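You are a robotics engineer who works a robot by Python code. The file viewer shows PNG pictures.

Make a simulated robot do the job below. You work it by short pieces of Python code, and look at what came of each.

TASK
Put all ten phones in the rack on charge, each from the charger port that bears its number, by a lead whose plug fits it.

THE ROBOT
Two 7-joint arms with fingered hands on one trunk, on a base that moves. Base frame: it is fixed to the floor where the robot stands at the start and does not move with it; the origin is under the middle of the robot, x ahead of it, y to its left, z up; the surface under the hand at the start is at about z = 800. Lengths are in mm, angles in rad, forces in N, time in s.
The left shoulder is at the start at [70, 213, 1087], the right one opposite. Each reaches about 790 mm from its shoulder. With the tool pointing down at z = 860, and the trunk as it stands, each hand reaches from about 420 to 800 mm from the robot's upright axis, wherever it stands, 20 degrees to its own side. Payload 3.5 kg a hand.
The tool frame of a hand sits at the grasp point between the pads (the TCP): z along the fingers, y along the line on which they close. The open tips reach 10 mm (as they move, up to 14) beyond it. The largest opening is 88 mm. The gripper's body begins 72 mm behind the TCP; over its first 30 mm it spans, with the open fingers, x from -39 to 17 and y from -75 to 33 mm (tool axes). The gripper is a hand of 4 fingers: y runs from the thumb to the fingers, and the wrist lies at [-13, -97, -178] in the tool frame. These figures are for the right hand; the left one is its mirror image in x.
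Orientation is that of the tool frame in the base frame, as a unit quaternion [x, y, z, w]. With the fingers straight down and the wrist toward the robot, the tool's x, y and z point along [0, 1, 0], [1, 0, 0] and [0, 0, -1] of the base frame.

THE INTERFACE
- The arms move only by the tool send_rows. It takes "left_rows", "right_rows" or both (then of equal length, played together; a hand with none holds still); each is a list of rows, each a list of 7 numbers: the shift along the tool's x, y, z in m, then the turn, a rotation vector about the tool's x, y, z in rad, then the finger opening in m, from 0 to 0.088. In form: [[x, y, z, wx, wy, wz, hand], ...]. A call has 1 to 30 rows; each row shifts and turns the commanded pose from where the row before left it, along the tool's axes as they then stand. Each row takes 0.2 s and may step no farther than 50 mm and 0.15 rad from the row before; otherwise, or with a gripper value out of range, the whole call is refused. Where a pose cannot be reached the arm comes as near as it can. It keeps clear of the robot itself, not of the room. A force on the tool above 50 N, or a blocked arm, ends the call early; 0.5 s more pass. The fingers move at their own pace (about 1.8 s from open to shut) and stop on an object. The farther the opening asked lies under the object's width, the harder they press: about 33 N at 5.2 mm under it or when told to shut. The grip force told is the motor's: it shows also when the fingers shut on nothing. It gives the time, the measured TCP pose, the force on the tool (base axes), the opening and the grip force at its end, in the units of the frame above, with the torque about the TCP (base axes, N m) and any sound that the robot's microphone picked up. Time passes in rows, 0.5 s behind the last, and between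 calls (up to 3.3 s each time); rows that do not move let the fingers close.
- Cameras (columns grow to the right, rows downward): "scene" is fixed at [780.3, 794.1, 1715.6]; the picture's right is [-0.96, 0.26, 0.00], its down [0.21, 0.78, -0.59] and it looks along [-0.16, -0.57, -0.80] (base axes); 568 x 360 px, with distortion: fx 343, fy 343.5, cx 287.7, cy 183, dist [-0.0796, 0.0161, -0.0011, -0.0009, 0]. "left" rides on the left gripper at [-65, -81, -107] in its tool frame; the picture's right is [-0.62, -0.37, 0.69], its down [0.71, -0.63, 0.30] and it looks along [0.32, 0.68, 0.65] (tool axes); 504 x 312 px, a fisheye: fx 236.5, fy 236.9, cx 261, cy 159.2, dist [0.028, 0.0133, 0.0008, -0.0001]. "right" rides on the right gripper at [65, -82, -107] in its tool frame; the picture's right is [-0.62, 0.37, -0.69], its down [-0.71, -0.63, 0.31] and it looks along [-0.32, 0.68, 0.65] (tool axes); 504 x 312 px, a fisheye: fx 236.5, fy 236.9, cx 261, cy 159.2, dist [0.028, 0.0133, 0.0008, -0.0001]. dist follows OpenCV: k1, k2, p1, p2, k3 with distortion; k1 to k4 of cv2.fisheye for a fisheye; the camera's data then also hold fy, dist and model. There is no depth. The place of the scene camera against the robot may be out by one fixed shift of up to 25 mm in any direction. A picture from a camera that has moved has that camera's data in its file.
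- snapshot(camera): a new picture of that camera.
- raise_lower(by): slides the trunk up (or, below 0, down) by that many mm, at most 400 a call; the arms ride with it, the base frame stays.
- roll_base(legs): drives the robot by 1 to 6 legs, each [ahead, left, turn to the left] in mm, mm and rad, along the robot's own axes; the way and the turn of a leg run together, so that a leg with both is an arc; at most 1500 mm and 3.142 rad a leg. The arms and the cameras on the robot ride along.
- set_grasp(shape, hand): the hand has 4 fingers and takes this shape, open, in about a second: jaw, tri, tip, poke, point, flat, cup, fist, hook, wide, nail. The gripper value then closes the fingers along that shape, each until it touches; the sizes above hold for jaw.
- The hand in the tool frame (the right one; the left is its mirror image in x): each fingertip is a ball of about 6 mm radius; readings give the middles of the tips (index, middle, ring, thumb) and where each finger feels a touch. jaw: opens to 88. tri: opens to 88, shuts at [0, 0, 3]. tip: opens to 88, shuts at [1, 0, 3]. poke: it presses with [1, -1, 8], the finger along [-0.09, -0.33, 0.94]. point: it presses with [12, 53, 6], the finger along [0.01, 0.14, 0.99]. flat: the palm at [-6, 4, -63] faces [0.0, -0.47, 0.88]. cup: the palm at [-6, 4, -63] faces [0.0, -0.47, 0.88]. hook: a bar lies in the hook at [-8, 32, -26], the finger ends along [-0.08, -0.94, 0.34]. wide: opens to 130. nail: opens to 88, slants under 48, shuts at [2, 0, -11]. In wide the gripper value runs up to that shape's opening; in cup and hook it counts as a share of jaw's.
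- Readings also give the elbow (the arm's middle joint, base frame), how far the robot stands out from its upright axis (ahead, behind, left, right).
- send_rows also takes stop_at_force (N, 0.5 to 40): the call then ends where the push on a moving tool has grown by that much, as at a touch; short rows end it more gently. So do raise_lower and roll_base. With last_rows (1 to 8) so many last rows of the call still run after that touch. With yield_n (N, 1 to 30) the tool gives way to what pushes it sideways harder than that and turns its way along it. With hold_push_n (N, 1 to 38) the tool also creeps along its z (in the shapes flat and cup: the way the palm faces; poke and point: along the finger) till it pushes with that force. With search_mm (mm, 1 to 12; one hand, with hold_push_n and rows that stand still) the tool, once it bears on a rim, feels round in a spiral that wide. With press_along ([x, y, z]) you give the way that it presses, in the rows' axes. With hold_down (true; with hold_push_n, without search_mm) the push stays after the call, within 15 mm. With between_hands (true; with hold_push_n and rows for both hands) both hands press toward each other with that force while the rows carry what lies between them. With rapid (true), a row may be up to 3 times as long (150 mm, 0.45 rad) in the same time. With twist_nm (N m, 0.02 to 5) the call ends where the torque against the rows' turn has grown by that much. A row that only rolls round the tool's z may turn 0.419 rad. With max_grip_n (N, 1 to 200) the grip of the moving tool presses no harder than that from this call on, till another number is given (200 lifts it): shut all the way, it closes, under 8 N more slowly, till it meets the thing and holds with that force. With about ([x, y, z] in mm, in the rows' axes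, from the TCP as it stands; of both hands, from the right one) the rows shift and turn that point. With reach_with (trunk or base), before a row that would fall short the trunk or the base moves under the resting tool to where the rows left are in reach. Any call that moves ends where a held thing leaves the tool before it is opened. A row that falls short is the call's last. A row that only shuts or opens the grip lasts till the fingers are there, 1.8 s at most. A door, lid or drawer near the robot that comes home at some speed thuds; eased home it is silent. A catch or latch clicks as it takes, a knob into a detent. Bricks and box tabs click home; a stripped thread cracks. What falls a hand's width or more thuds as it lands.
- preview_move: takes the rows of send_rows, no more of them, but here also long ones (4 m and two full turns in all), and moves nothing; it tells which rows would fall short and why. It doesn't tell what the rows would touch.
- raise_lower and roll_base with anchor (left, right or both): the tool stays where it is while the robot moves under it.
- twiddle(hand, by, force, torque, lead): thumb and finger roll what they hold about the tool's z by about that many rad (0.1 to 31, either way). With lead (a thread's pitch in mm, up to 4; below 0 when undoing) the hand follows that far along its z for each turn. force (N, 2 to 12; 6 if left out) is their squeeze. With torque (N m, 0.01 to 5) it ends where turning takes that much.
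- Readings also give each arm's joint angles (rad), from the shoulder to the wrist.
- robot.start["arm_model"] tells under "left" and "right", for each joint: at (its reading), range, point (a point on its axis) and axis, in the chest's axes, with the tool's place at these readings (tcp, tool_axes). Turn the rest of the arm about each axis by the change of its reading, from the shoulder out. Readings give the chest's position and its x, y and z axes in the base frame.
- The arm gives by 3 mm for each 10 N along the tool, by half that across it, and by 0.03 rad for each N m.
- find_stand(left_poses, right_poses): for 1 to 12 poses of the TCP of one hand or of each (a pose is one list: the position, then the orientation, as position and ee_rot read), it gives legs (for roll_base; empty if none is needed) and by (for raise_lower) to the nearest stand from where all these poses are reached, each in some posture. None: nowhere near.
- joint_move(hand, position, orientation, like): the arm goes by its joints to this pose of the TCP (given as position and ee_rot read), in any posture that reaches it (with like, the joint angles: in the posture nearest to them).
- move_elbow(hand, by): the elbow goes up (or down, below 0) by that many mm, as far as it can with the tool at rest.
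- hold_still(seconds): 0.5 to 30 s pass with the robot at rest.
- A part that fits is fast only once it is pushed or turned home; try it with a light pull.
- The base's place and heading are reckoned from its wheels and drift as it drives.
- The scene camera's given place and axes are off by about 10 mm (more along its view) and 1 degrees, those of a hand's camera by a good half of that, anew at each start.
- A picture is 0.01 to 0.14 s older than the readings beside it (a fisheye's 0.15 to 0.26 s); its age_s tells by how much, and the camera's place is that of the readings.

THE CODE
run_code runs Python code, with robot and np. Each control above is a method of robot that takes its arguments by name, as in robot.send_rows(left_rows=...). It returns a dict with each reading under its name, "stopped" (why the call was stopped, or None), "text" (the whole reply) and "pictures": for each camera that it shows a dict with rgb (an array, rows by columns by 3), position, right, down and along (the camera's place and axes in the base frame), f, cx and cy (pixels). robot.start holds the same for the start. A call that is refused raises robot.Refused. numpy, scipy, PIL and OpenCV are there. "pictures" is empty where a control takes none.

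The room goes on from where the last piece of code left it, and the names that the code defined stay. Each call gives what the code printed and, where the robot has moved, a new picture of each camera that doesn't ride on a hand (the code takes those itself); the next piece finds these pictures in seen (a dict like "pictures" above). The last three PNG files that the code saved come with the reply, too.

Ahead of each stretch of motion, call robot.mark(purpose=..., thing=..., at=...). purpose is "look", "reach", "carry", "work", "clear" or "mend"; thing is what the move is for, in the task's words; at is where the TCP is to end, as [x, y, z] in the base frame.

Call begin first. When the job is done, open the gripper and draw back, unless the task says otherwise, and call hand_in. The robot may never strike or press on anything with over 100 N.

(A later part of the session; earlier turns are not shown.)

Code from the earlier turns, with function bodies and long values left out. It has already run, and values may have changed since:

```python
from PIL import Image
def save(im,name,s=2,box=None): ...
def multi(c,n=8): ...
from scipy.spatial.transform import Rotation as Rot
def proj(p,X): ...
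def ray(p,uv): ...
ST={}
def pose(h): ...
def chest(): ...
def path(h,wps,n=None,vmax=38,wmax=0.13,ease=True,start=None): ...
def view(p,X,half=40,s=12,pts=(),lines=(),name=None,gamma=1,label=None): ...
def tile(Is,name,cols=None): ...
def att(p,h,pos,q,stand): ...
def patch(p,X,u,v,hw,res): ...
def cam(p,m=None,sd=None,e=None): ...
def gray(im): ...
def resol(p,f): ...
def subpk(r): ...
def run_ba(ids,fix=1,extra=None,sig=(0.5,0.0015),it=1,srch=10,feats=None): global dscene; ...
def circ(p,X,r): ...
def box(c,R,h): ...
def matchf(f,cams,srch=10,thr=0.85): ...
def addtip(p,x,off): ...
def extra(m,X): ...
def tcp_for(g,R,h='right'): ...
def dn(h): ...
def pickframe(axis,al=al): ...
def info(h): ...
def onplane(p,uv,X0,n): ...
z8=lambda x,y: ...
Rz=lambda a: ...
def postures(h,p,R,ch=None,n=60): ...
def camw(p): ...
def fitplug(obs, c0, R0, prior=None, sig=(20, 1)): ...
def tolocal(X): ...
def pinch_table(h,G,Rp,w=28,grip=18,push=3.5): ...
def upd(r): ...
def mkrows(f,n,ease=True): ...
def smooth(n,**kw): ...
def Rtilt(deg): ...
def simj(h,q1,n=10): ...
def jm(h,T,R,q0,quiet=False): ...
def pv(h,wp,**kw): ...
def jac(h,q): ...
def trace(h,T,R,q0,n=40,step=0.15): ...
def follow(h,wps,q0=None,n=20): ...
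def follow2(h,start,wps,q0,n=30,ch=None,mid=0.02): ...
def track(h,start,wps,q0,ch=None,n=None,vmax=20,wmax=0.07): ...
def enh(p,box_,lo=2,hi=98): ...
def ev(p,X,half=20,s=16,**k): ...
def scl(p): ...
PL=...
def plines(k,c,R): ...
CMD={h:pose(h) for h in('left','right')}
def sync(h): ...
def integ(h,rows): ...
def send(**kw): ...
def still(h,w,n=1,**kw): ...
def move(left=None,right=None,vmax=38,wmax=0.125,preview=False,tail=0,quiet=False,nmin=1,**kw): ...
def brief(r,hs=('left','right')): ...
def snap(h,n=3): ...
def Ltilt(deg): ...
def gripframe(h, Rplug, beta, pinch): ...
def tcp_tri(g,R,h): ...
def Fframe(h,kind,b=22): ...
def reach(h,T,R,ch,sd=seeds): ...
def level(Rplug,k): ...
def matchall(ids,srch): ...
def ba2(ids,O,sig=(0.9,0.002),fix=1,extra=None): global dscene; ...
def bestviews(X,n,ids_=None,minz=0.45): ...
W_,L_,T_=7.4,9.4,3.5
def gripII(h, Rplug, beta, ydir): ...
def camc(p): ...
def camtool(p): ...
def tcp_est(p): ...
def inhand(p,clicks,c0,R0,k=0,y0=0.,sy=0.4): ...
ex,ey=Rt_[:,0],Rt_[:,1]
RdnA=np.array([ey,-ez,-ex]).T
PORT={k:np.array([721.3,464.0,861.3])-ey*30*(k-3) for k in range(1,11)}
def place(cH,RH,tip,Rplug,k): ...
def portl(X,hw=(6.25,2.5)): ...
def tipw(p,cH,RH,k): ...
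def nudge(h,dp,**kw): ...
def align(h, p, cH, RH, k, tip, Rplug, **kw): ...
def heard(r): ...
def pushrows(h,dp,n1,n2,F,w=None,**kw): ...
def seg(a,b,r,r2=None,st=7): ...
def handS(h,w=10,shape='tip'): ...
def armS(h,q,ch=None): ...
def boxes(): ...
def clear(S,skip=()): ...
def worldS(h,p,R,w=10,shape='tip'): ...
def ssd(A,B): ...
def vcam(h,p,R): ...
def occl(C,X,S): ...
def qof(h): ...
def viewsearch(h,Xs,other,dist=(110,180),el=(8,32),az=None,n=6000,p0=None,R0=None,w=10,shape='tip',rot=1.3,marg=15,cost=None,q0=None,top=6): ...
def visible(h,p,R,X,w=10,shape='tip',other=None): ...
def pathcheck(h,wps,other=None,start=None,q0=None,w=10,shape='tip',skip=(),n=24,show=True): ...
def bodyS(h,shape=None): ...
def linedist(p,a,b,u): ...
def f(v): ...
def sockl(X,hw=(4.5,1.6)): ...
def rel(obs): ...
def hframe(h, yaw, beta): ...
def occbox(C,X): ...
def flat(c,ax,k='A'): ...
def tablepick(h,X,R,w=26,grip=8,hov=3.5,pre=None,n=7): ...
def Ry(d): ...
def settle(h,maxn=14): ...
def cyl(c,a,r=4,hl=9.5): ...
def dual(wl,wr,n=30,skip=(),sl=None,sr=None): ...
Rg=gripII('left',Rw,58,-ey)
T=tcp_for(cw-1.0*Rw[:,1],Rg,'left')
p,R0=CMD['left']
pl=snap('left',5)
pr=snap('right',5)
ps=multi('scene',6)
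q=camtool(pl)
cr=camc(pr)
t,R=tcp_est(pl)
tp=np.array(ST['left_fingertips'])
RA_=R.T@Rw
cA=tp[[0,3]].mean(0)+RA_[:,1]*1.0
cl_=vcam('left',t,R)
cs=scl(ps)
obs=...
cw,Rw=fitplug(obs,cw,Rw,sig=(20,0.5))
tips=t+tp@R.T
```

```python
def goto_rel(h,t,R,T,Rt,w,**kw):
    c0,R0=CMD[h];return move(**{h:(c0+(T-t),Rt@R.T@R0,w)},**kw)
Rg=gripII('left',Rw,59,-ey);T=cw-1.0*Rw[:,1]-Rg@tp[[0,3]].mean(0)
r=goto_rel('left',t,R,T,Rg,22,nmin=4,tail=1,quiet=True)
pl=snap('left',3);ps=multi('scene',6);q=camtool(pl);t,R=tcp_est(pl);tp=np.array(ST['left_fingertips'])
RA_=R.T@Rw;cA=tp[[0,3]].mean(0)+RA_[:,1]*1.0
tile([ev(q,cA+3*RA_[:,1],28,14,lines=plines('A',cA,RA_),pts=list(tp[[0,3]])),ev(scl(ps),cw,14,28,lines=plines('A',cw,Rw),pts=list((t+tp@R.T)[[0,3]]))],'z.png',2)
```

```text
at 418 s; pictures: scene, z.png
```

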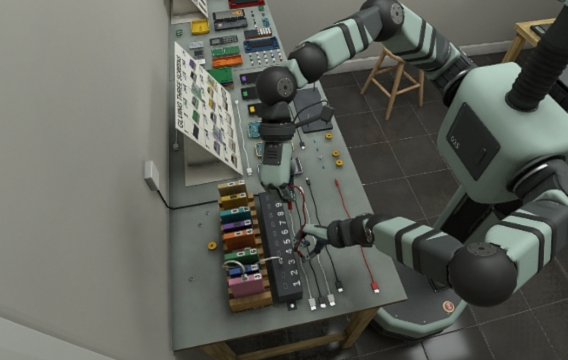

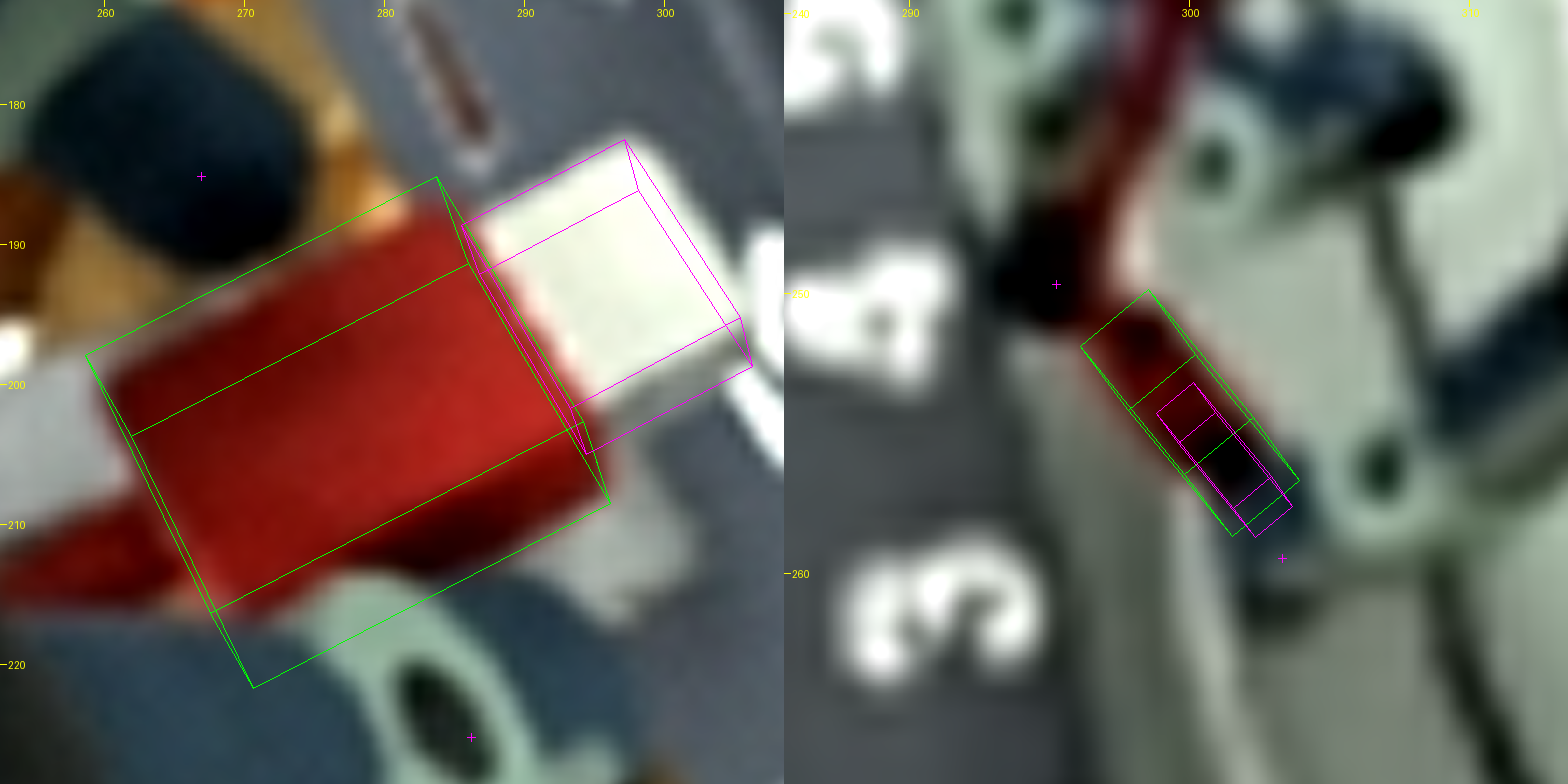

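```python
r=still('left',0,1,max_grip_n=6);r=still('left',0,1,max_grip_n=9);brief(r,['left']);info('left')
if ST['left_width']>5:
    robot.mark(purpose='carry',thing='USB-A plug of the red lead, to port 2',at=[float(x) for x in PORT[2]+[0,0,25]])
    T,Rt=place(cA,RA_,PORT[2]+[0,0,6],RdnA,'A')
    pR,RR=CMD['right'];D=Rz(np.radians(-24));pn=PORT[2]*[1,1,0]+D@((pR-cw)*[1,1,0])+[0,0,pR[2]-16]
    wl=[(T+[-15,-3,8],Rt,0),(T,Rt,0)];wr=[(pn,D@RR,0)];dual(wl,wr,skip=('charger',))
    r=smooth(10,left=wl,right=wr,tail=1)
    pl=snap('left',6);q=camtool(pl)
    tile([ev(q,cA+6*RA_[:,1],28,18,lines=plines('A',cA,RA_)),ev(camc(pl),PORT[2]+[0,0,6],18,28,lines=[portl(PORT[2])])],'z.png')
```

```text
t 419.5 stopped=None
 left p=[669.8, 463.6, 895.3] F=[-0.14, -0.11, 0.27] w=7.8 g=9.5 q=[ 1.9   0.39  0.82  1.95  0.33  0.7  -1.8 ]
   touch [[-1.1, 7.8, 4.2], None, None, [-0.1, -7.7, 2.4]]
  tips [[-1.1, 11.2, 4.6], [0.4, -12.1, 2.5]] mid [671.7 465.  892.6] touch [[-1.1, 7.8, 4.2], None, None, [-0.1, -7.7, 2.4]]
mutual 147 at 0; dist [270. 269. 267. 265. 264. 262. 261. 259. 258. 257. 262.]
  left clear 5.0 ('A3', 1.0) ikerr 0.0 margin 0.37 [ 1.77  0.56  0.57  1.72 -0.45  0.27 -2.61]
  right clear 161.5 ('Ppink', 1.0) ikerr 0.0 margin 0.30 [ 2.23 -0.1   0.77  0.87  0.34 -0.8  -0.46]
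t 422.7 stopped=None
 left p=[719.5, 495.9, 889.8] F=[0.0, 0.6, 0.2] w=7.7 g=9.2 q=[ 1.78  0.56  0.56  1.73 -0.46  0.28 -2.61]
   touch [[-1.6, 8.6, 4.0], None, None, [-1.4, -7.5, 3.3]]
 right p=[740.3, 477.8, 1147.9] F=[-0.2, 0.5, 0.1] w=0.0 g=4.1 q=[ 2.24 -0.09  0.76  0.89  0.34 -0.79 -0.46]
  err left [0.1 2.6 1.2] [-0.   0.1  0.1]
  err right [ 0.6 -0.8 -1.1] [-0.1  0.2  0.2]
at 423 s; pictures: scene
```

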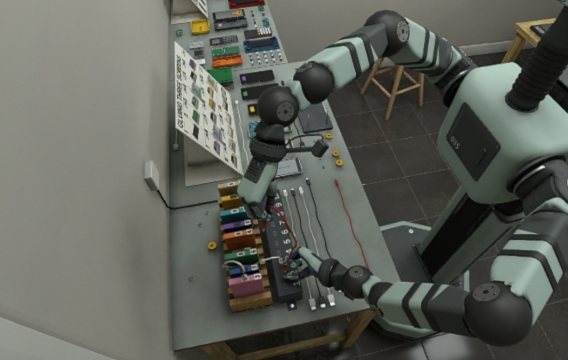

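```python
_tile=tile
def tile(Is,name,cols=None):
    _tile(Is,name,cols);I=Image.open(name);k=min(1,1990/max(I.size))
    if k<1: I.resize((int(I.width*k),int(I.height*k)),Image.LANCZOS).save(name)
tile([ev(q,cA+6*RA_[:,1],28,17,lines=plines('A',cA,RA_)),ev(camc(pl),PORT[2]+[0,0,6],17,28,lines=[portl(PORT[2])])],'z.png')
pr=snap('right',3);save(pr,'r.png',3);print(ST['right_fingertips'],ST.get('right_touch'))
```

```text
[[7.6, 3.1, 3.2], [-8.1, 1.9, 2.7], [-20.8, -4.5, -52.9], [1.1, -1.0, 1.1]] None
at 423 s; pictures: z.png, r.png
```

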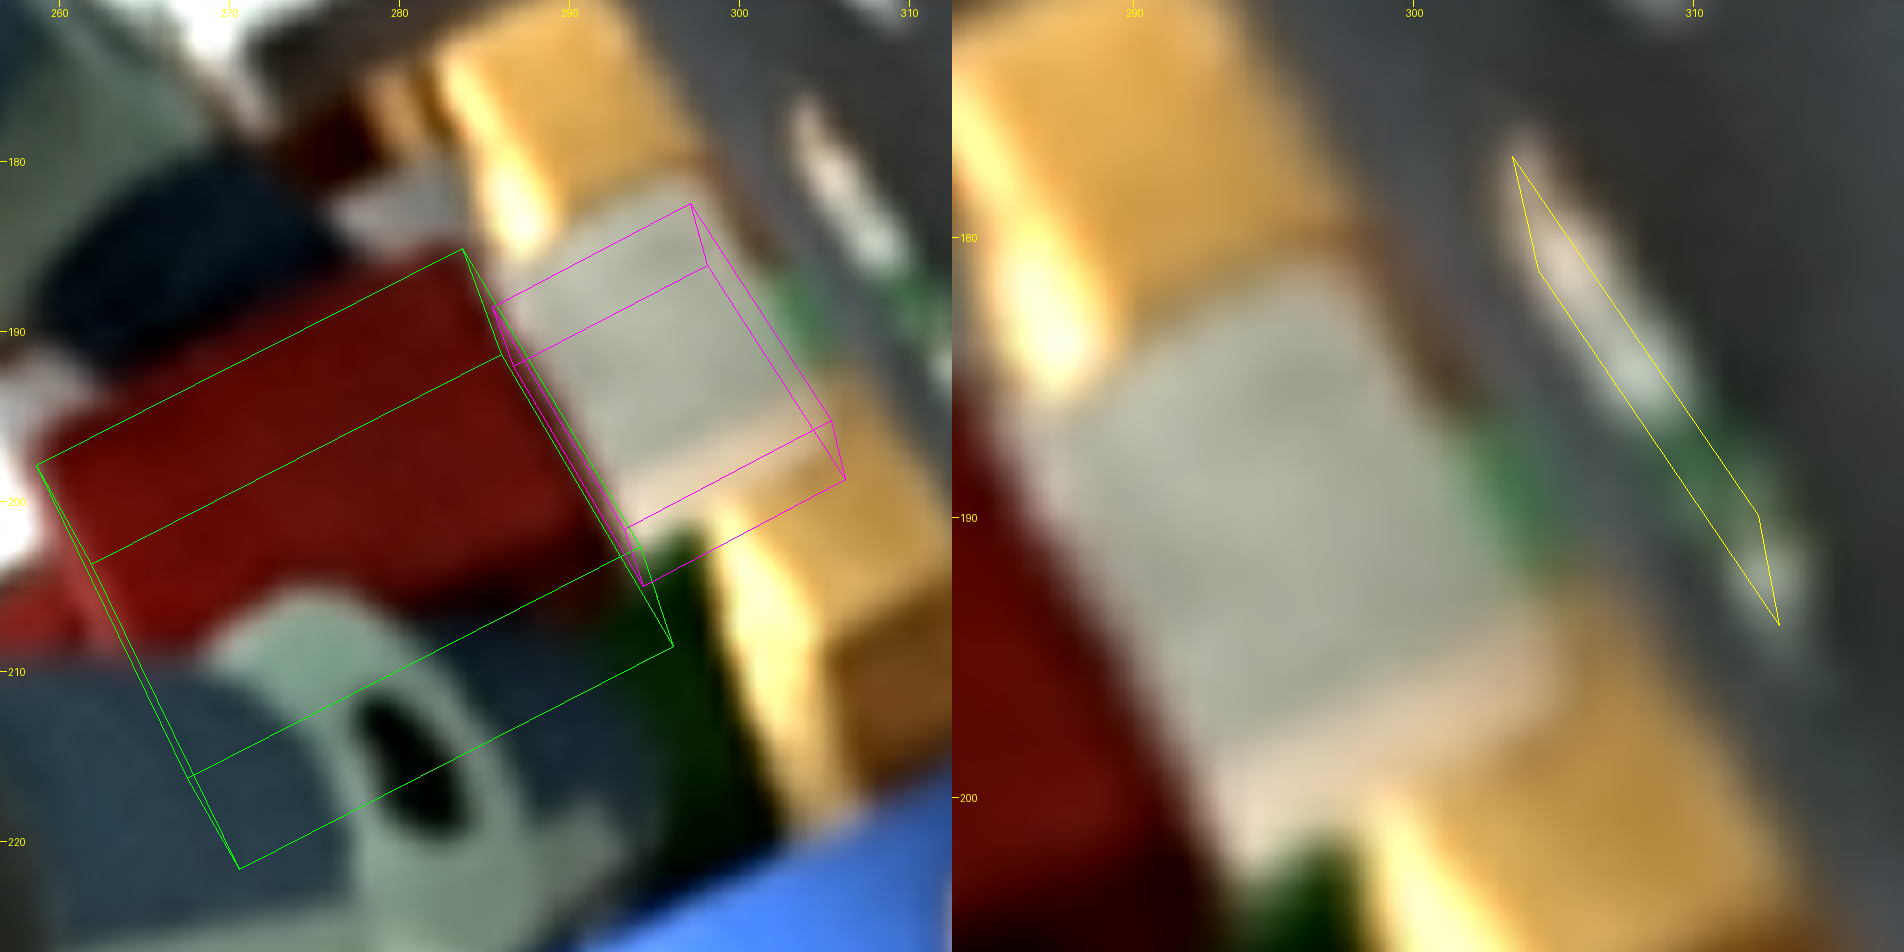

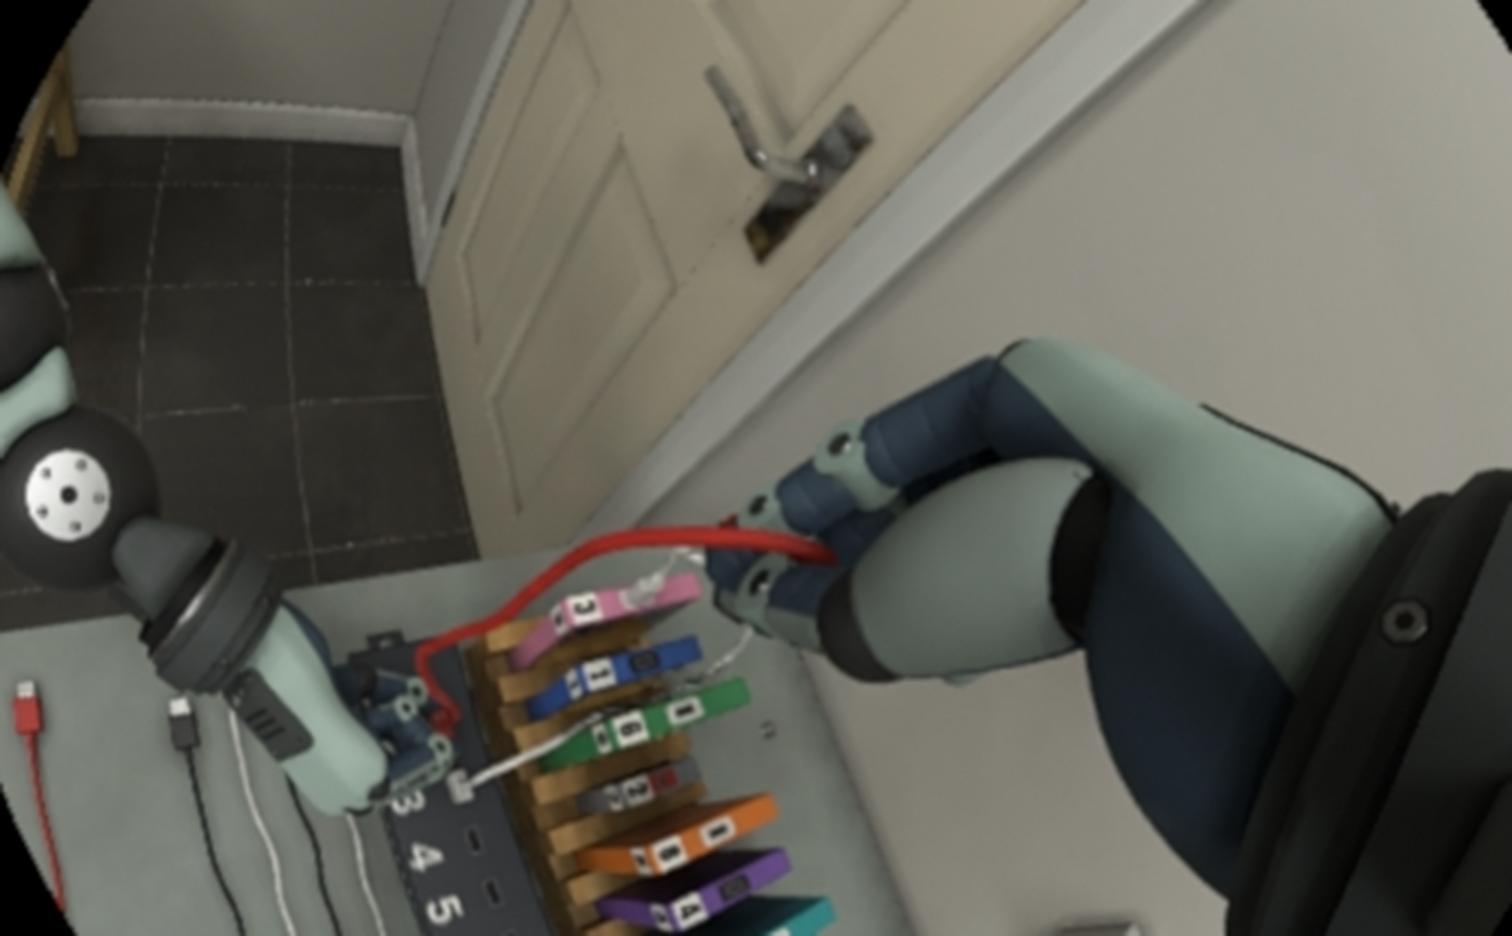

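```python
def fitA(p,cl,c0,R0,y0=None):
    q=camtool(p);tp=p['tips'];y0=tp[[0,3],1].mean()*0.5-0.15 if y0 is None else y0
    return fitplug([(q,x,u) for x,u in cl],c0,R0,prior=lambda c,R:np.r_[(c[1]-y0)/0.4,R[[0,2],0]/0.12],sig=(20,0.5))
def relerr(p,cH,RH,k,X,uX,Rgoal):
    # tip offset from X (world axes), with the camera error at X (seen at pixel uX) removed
    t,R=tcp_est(p);c=vcam(p['hand'],t,R);r=ray(c,uX);Xs=c['position']+r*((X-c['position'])@r)
    tw=t+R@(cH+RH[:,1]*(PL[k]['b'][1]+PL[k]['m'][1]));Rw=R@RH
    print('seen-model',(Xs-X).round(1),'tip off',(tw-Xs).round(1),'rot',np.degrees(Rot.from_matrix(Rw@Rgoal.T).as_rotvec()).round(1));return Xs
cl=[((-W_,L_,T_),(283.5,184.7)),((W_,L_,T_),(291,200.5)),((W_,L_,-T_),(293,206)),((-W_,-L_,T_),(258.3,196.7)),((-6,18.5,2.25),(296.7,180.6)),((6,18.5,2.25),(304.3,193.2)),((6,18.5,-2.25),(305.3,196.8))]
cA,RA_=fitA(pl,cl,cA,RA_);print(cA,RA_)
Xs=relerr(pl,cA,RA_,'A',PORT[2],(308.8,185.3),RdnA)
```

```text
res px [-0.2 -0.4  0.1 -0.2  1.   0.1 -0.3 -0.   0.   0.1 -0.6  0.1  0.   0.4]
[-1.843 -0.34   1.499] [[ 0.016 -0.889 -0.458]
 [-0.992 -0.071  0.102]
 [-0.123  0.453 -0.883]]
seen-model [ 0.2  0.3 -0.2] tip off [-5.2  3.2  6.8] rot [4.1 3.6 5.4]
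at 423 s; pictures: none, as the robot has not moved
```

```python
robot.mark(purpose='work',thing='USB-A plug of the red lead, into port 2',at=[float(x) for x in PORT[2]+[0,0,12]])
align('left',pl,cA,RA_,'A',Xs+[0,0,2.5],RdnA,nmin=4,tail=1,quiet=True)
pl=snap('left',6);q=camtool(pl);t,R=tcp_est(pl);c=vcam('left',t,R);c['rgb']=pl['rgb']
tile([ev(q,cA+6*RA_[:,1],28,17,lines=plines('A',cA,RA_)),ev(c,PORT[2]+[0,0,4],17,28,lines=[portl(PORT[2])])],'z.png')
relerr(pl,cA,RA_,'A',PORT[2],proj(c,PORT[2]),RdnA);print(proj(c,PORT[2]));info('left')
```

```text
seen-model [-0.  0.  0.] tip off [-0.3  1.6  2.3] rot [ 0.  -0.   0.1]
[303.258 185.884]
  tips [[-1.1, 11.2, 4.6], [-1.9, -12.0, 3.3]] mid [724.5 494.7 882.1] touch [[-1.0, 7.8, 4.1], None, None, [-2.3, -7.4, 2.9]]
at 424 s; pictures: scene, z.png
```

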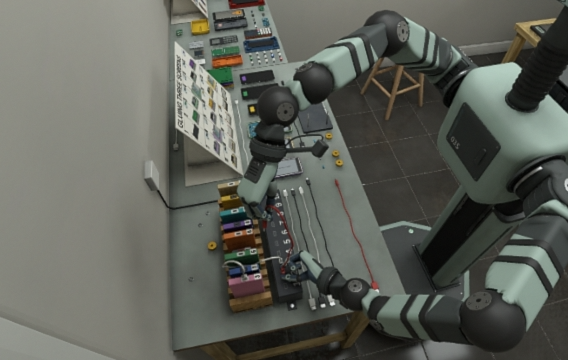

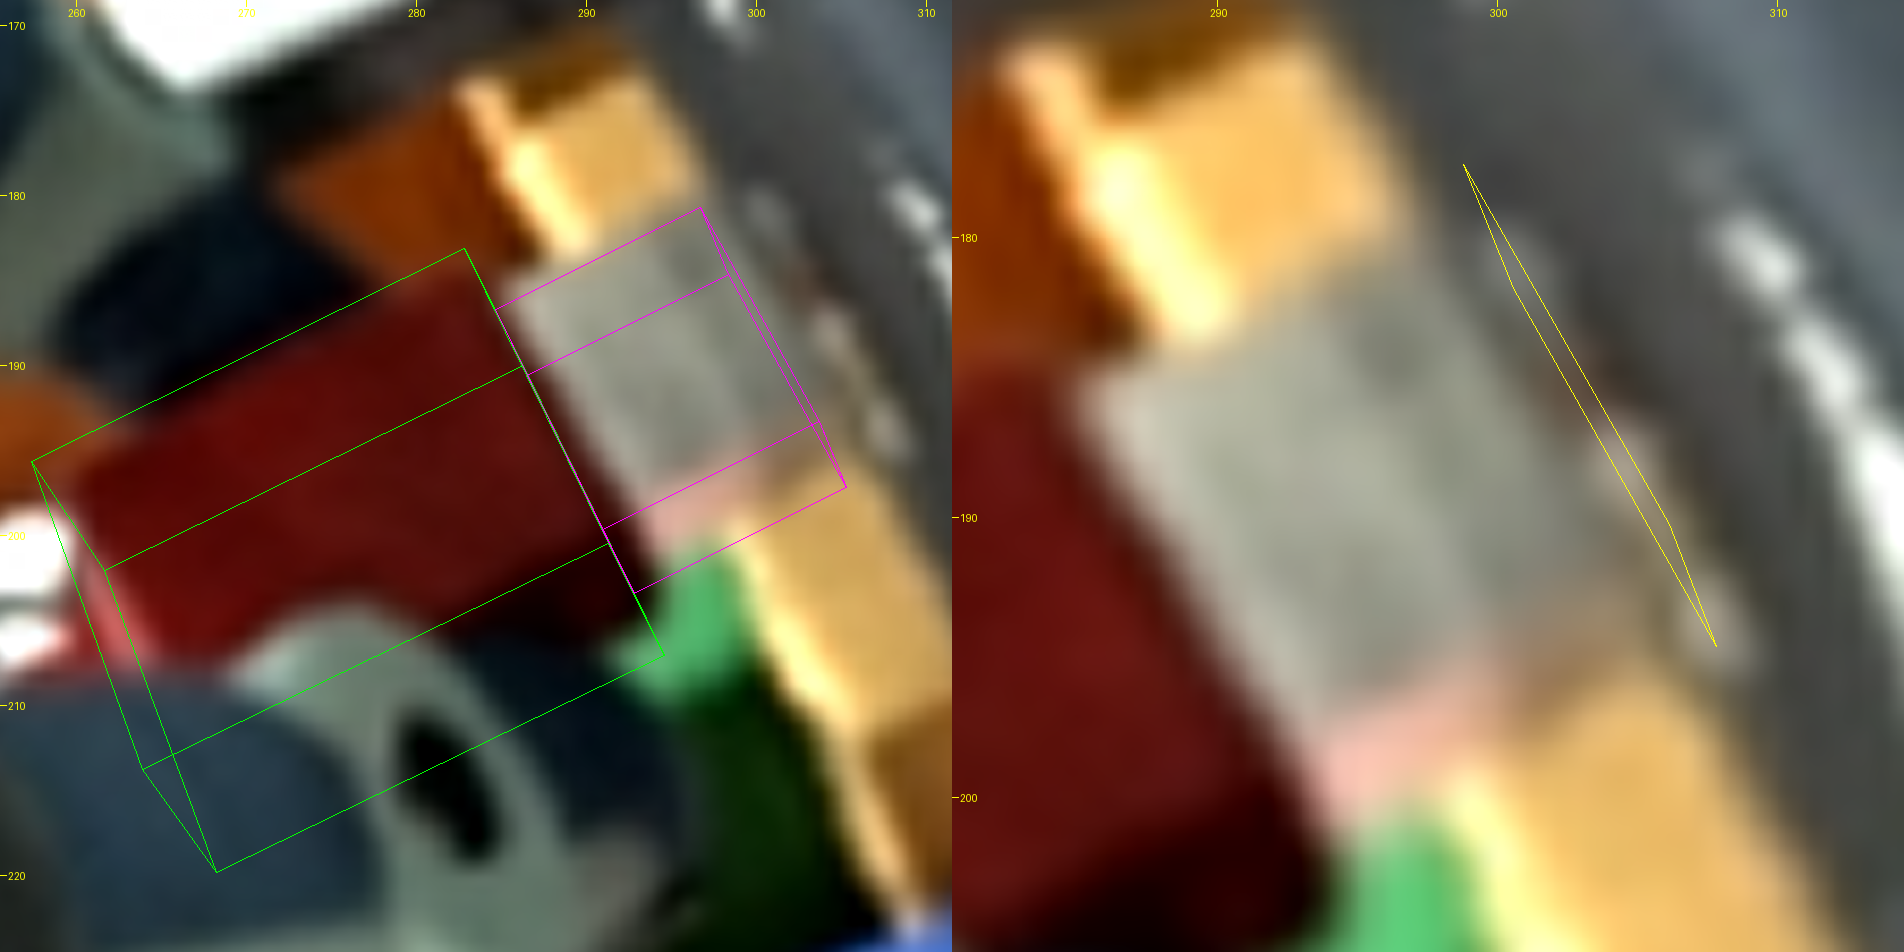

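```python
Xs=relerr(pl,cA,RA_,'A',PORT[2],(304.3,187.3),RdnA)
tw=tipw(pl,cA,RA_,'A')[0];d=Xs-tw;print(d)
r=nudge('left',[d[0],d[1],d[2]+1.2],nmin=2,quiet=True)
r=nudge('left',[0,0,-8],nmin=4,stop_at_force=3.5);info('left')
def portlook(k,h='left',dep=3):
    p=snap(h,5);t,R=tcp_est(p);c=vcam(h,t,R);c['rgb']=p['rgb']
    tile([ev(c,PORT[k]+[0,0,12],28,17,lines=[portl(PORT[k])]+plines('A',PORT[k]+[0,0,18.5-dep],RdnA)),view(c,PORT[k]+[0,0,12],28,17,gamma=0.6)],'z.png');return p
pl=portlook(2)
```

```text
seen-model [ 0.7  0.9 -0.2] tip off [-1.   0.8  2.5] rot [ 0.  -0.   0.1]
[ 1.019 -0.757 -2.494]
t 425.8 stopped=stopped in row 3 (left hand): the force on the tool changed by as much as was asked; the commanded pose now lies on the row's line, as far along as the tool got
 left p=[724.8, 492.6, 883.6] F=[0.2, -0.4, 0.9] w=7.5 g=8.7 q=[ 1.69  0.57  0.55  1.62 -0.62  0.14 -2.69]
   touch [[-0.6, 7.0, 3.7], None, None, [-1.0, -8.3, 3.2]]
  err left [0.6 1.8 8.6] [-0.1  0.   0.1]
  tips [[-1.1, 11.2, 4.6], [-0.7, -11.6, 3.3]] mid [727.9 492.2 881. ] touch [[-0.6, 7.0, 3.7], None, None, [-1.0, -8.3, 3.2]]
at 426 s; pictures: scene, z.png
```

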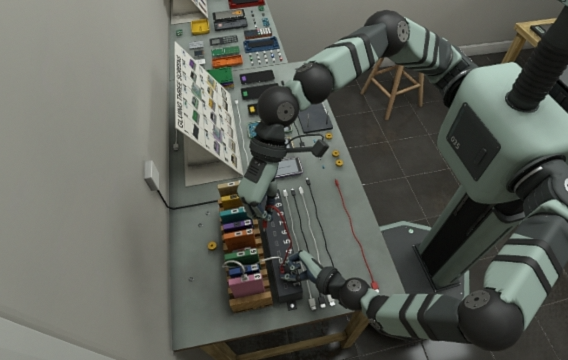

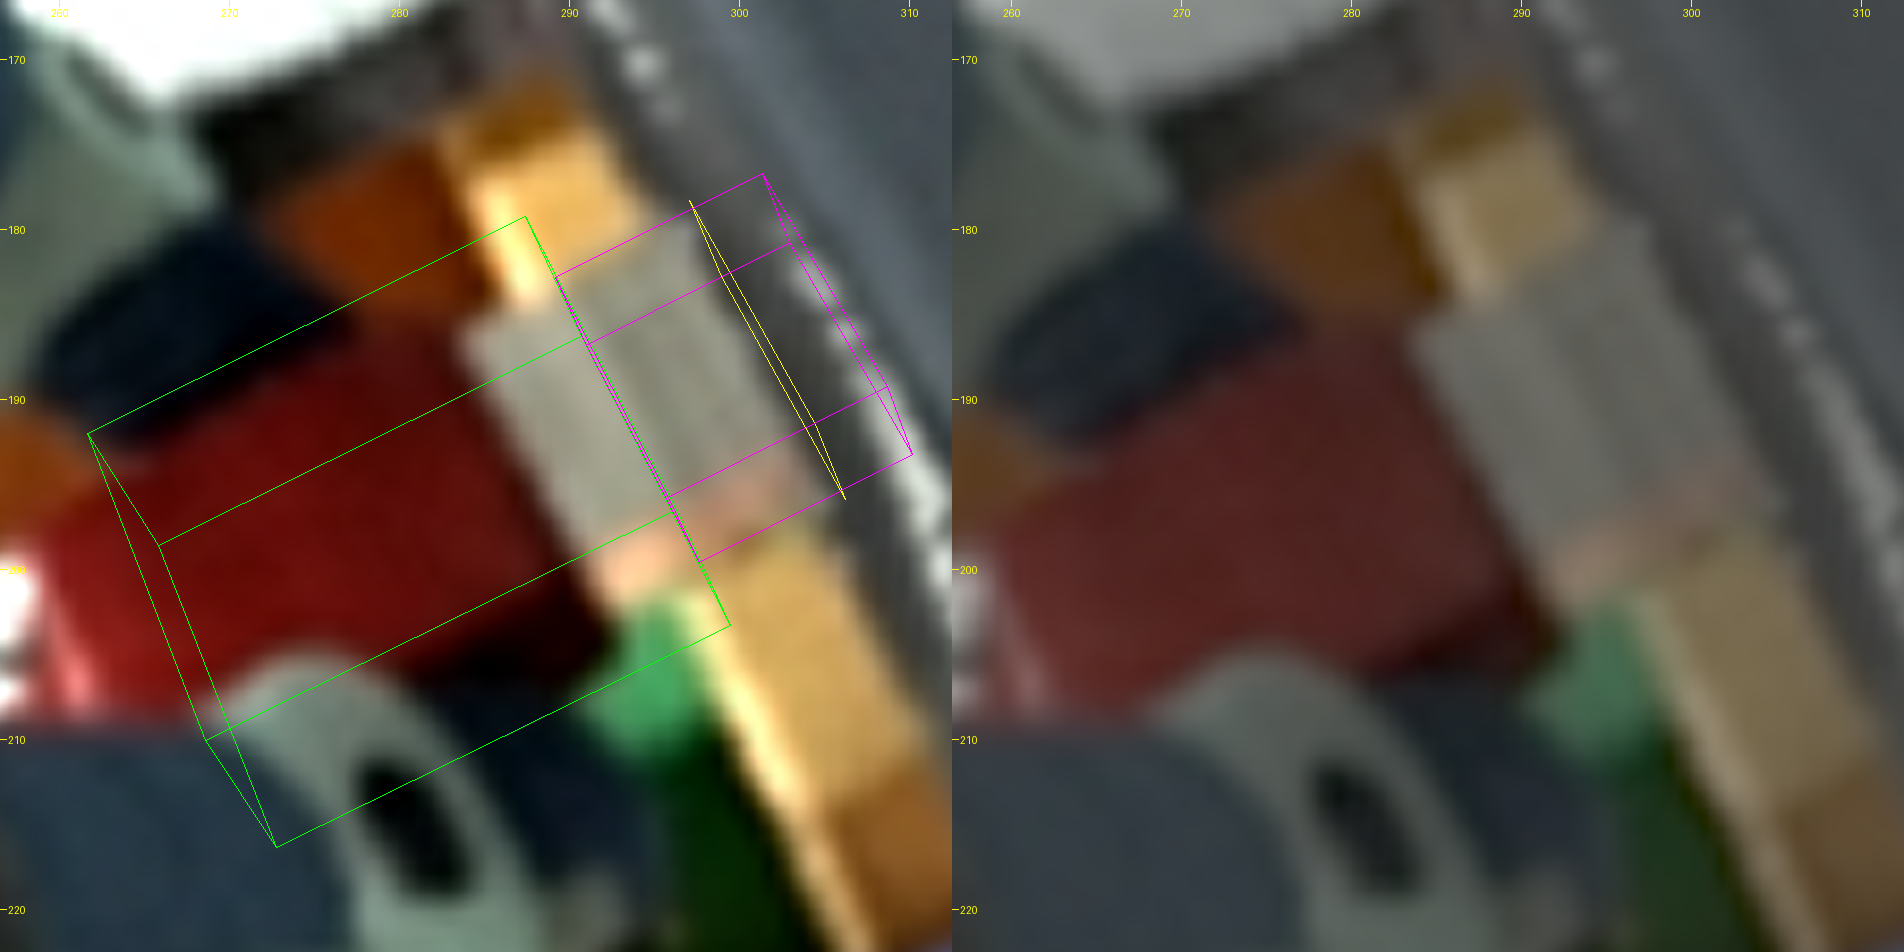

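```python
ps=multi('scene',16);pr=snap('right',12);cs=scl(ps);cr=camc(pr)
Ls=[portl(PORT[k]) for k in(1,4,5)]+[box(PORT[3]+[0,0,9.5],RdnA,(8,9.5,4)),box(PORT[2]+[0,0,18.5],RdnA,(8,9.5,4))]
tile([ev(cs,PORT[2]+[0,0,10],22,21,lines=Ls),ev(cr,PORT[2]+[0,0,10],30,15.4,lines=Ls),ev(cs,PORT[2]+[0,0,10],22,21),ev(cr,PORT[2]+[0,0,10],30,15.4)],'z.png',2)
```

```text
at 426 s; pictures: z.png
```

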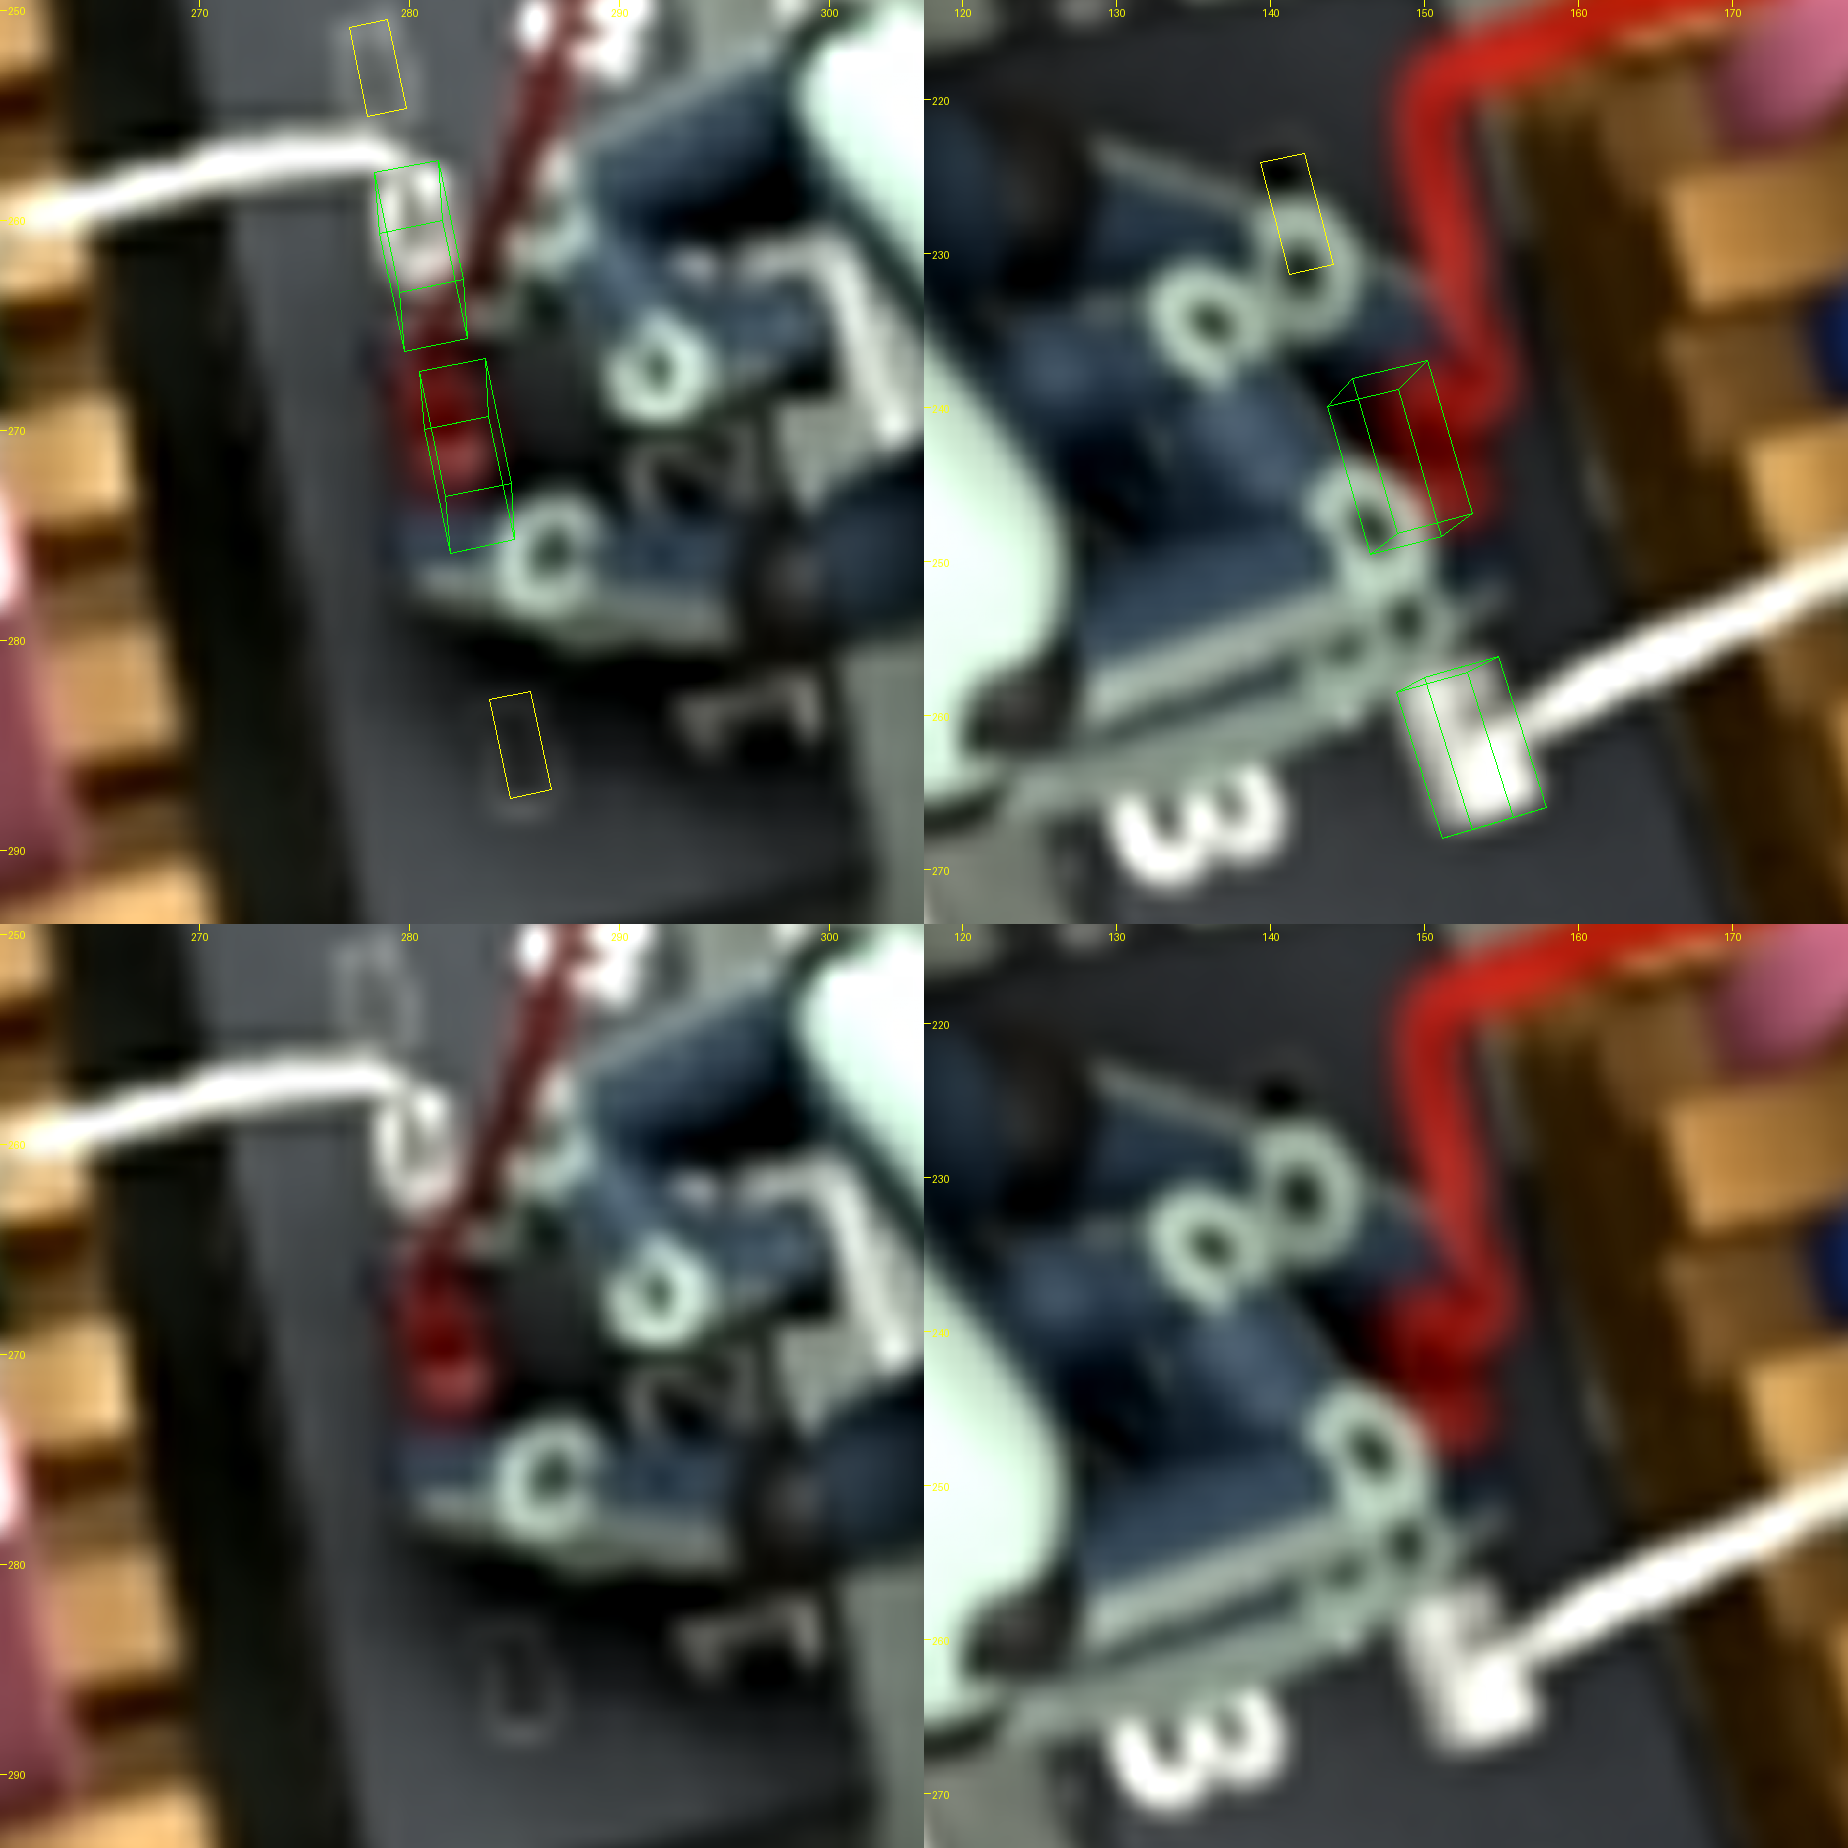

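```python
r=nudge('left',[0,0,2],nmin=1,quiet=True)
r=nudge('left',[-2.1,0.8,0],nmin=2,quiet=True)
r=nudge('left',[0,0,-8],nmin=4,stop_at_force=3.5);info('left')
pl=portlook(2)
```

```text
t 428.4 stopped=stopped in row 4 (left hand): the force on the tool changed by as much as was asked; the commanded pose now lies on the row's line, as far along as the tool got
 left p=[721.8, 492.9, 881.2] F=[0.9, -0.2, 2.0] w=8.4 g=8.9 q=[ 1.69  0.58  0.55  1.63 -0.63  0.14 -2.69]
   touch [[-1.2, 7.3, 3.7], None, None, [-0.5, -8.5, 3.2]]
  err left [-0.9 -0.5  3.6] [ 0.1 -0.1  0.1]
  tips [[-1.1, 11.2, 4.6], [-0.3, -11.5, 3.2]] mid [724.9 492.4 878.8] touch [[-1.2, 7.3, 3.7], None, None, [-0.5, -8.5, 3.2]]
at 428 s; pictures: scene, z.png
```

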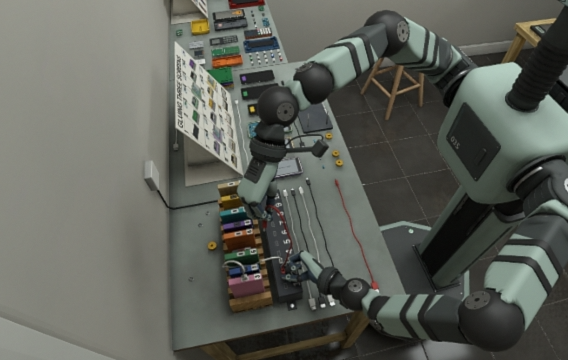

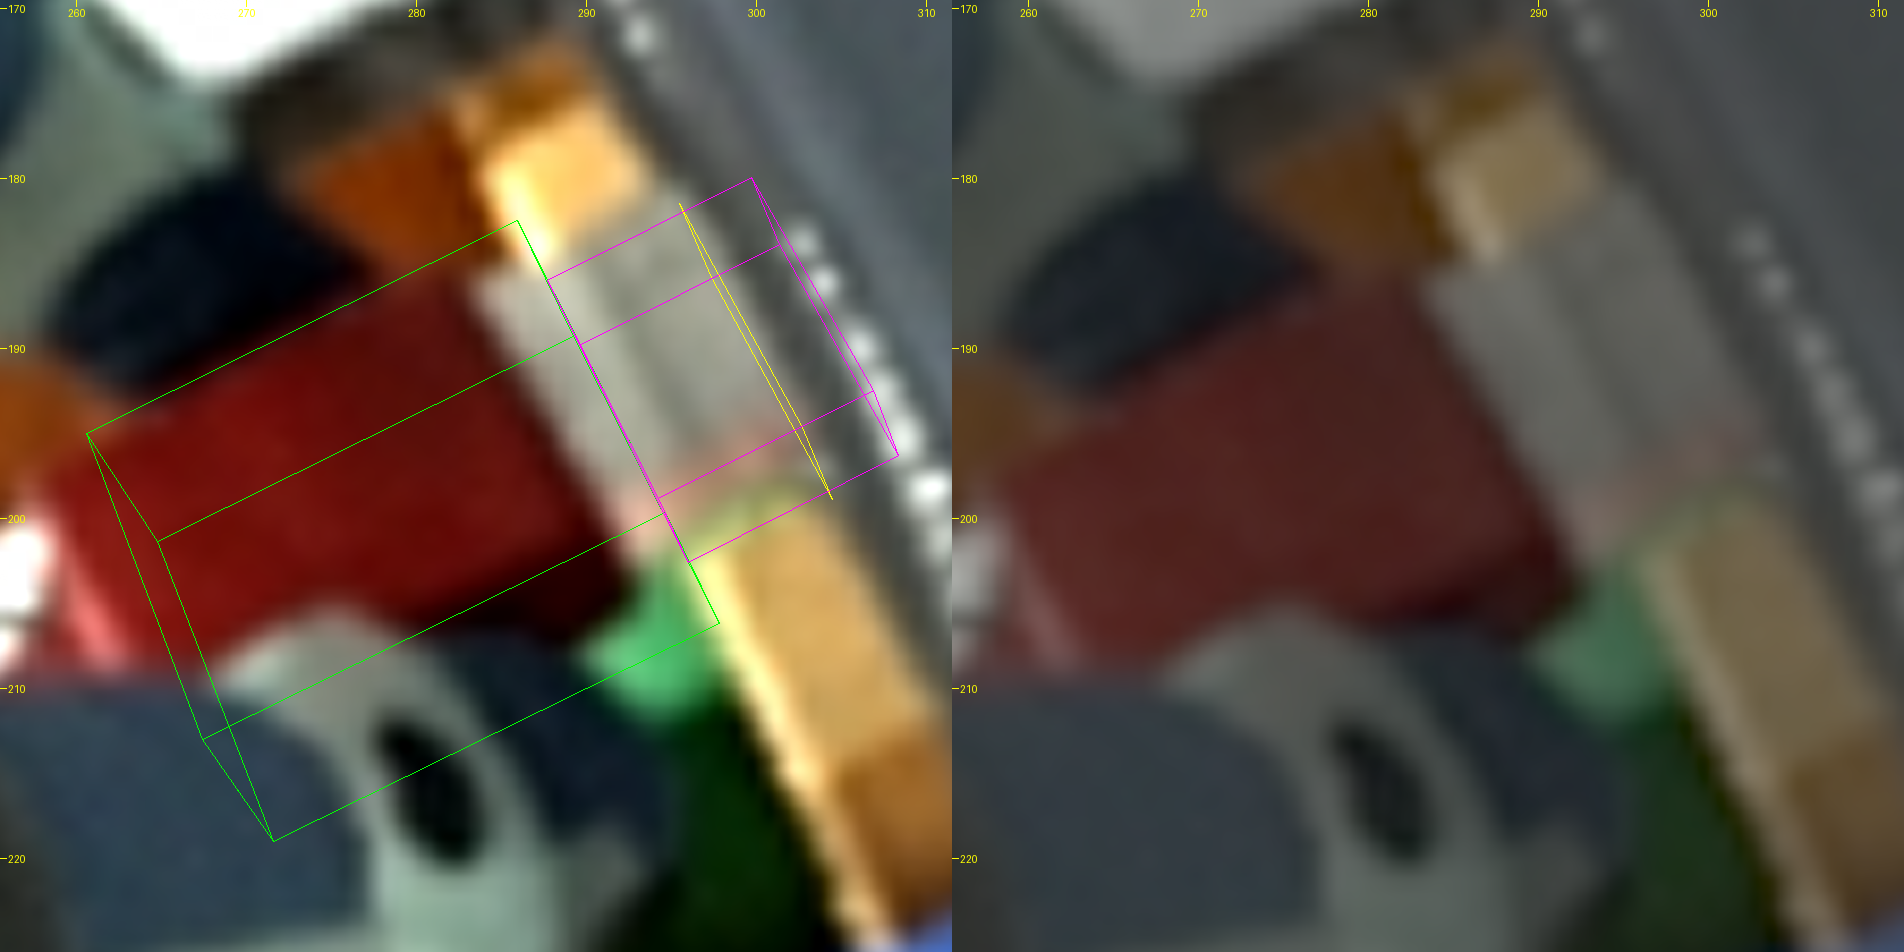

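```python
r=pushrows('left',[0.3,0.4,0],2,4,6,max_grip_n=12);info('left');print(ST['left_contact_force'])
pl=portlook(2)
```

```text
t 429.8 stopped=None
 left p=[722.2, 494.3, 880.7] F=[-0.04, 0.54, 5.25] w=7.7 g=12.2 q=[ 1.68  0.57  0.55  1.62 -0.64  0.14 -2.69]
   touch [[0.1, 8.3, 4.5], None, None, [0.8, -7.5, 3.3]]
  tips [[-0.4, 11.0, 3.7], [-0.4, -11.9, 3.4]] mid [725.2 494.2 878.7] touch [[0.1, 8.3, 4.5], None, None, [0.8, -7.5, 3.3]]
[-0.3, 1.3, 6.1]
at 430 s; pictures: scene, z.png
```

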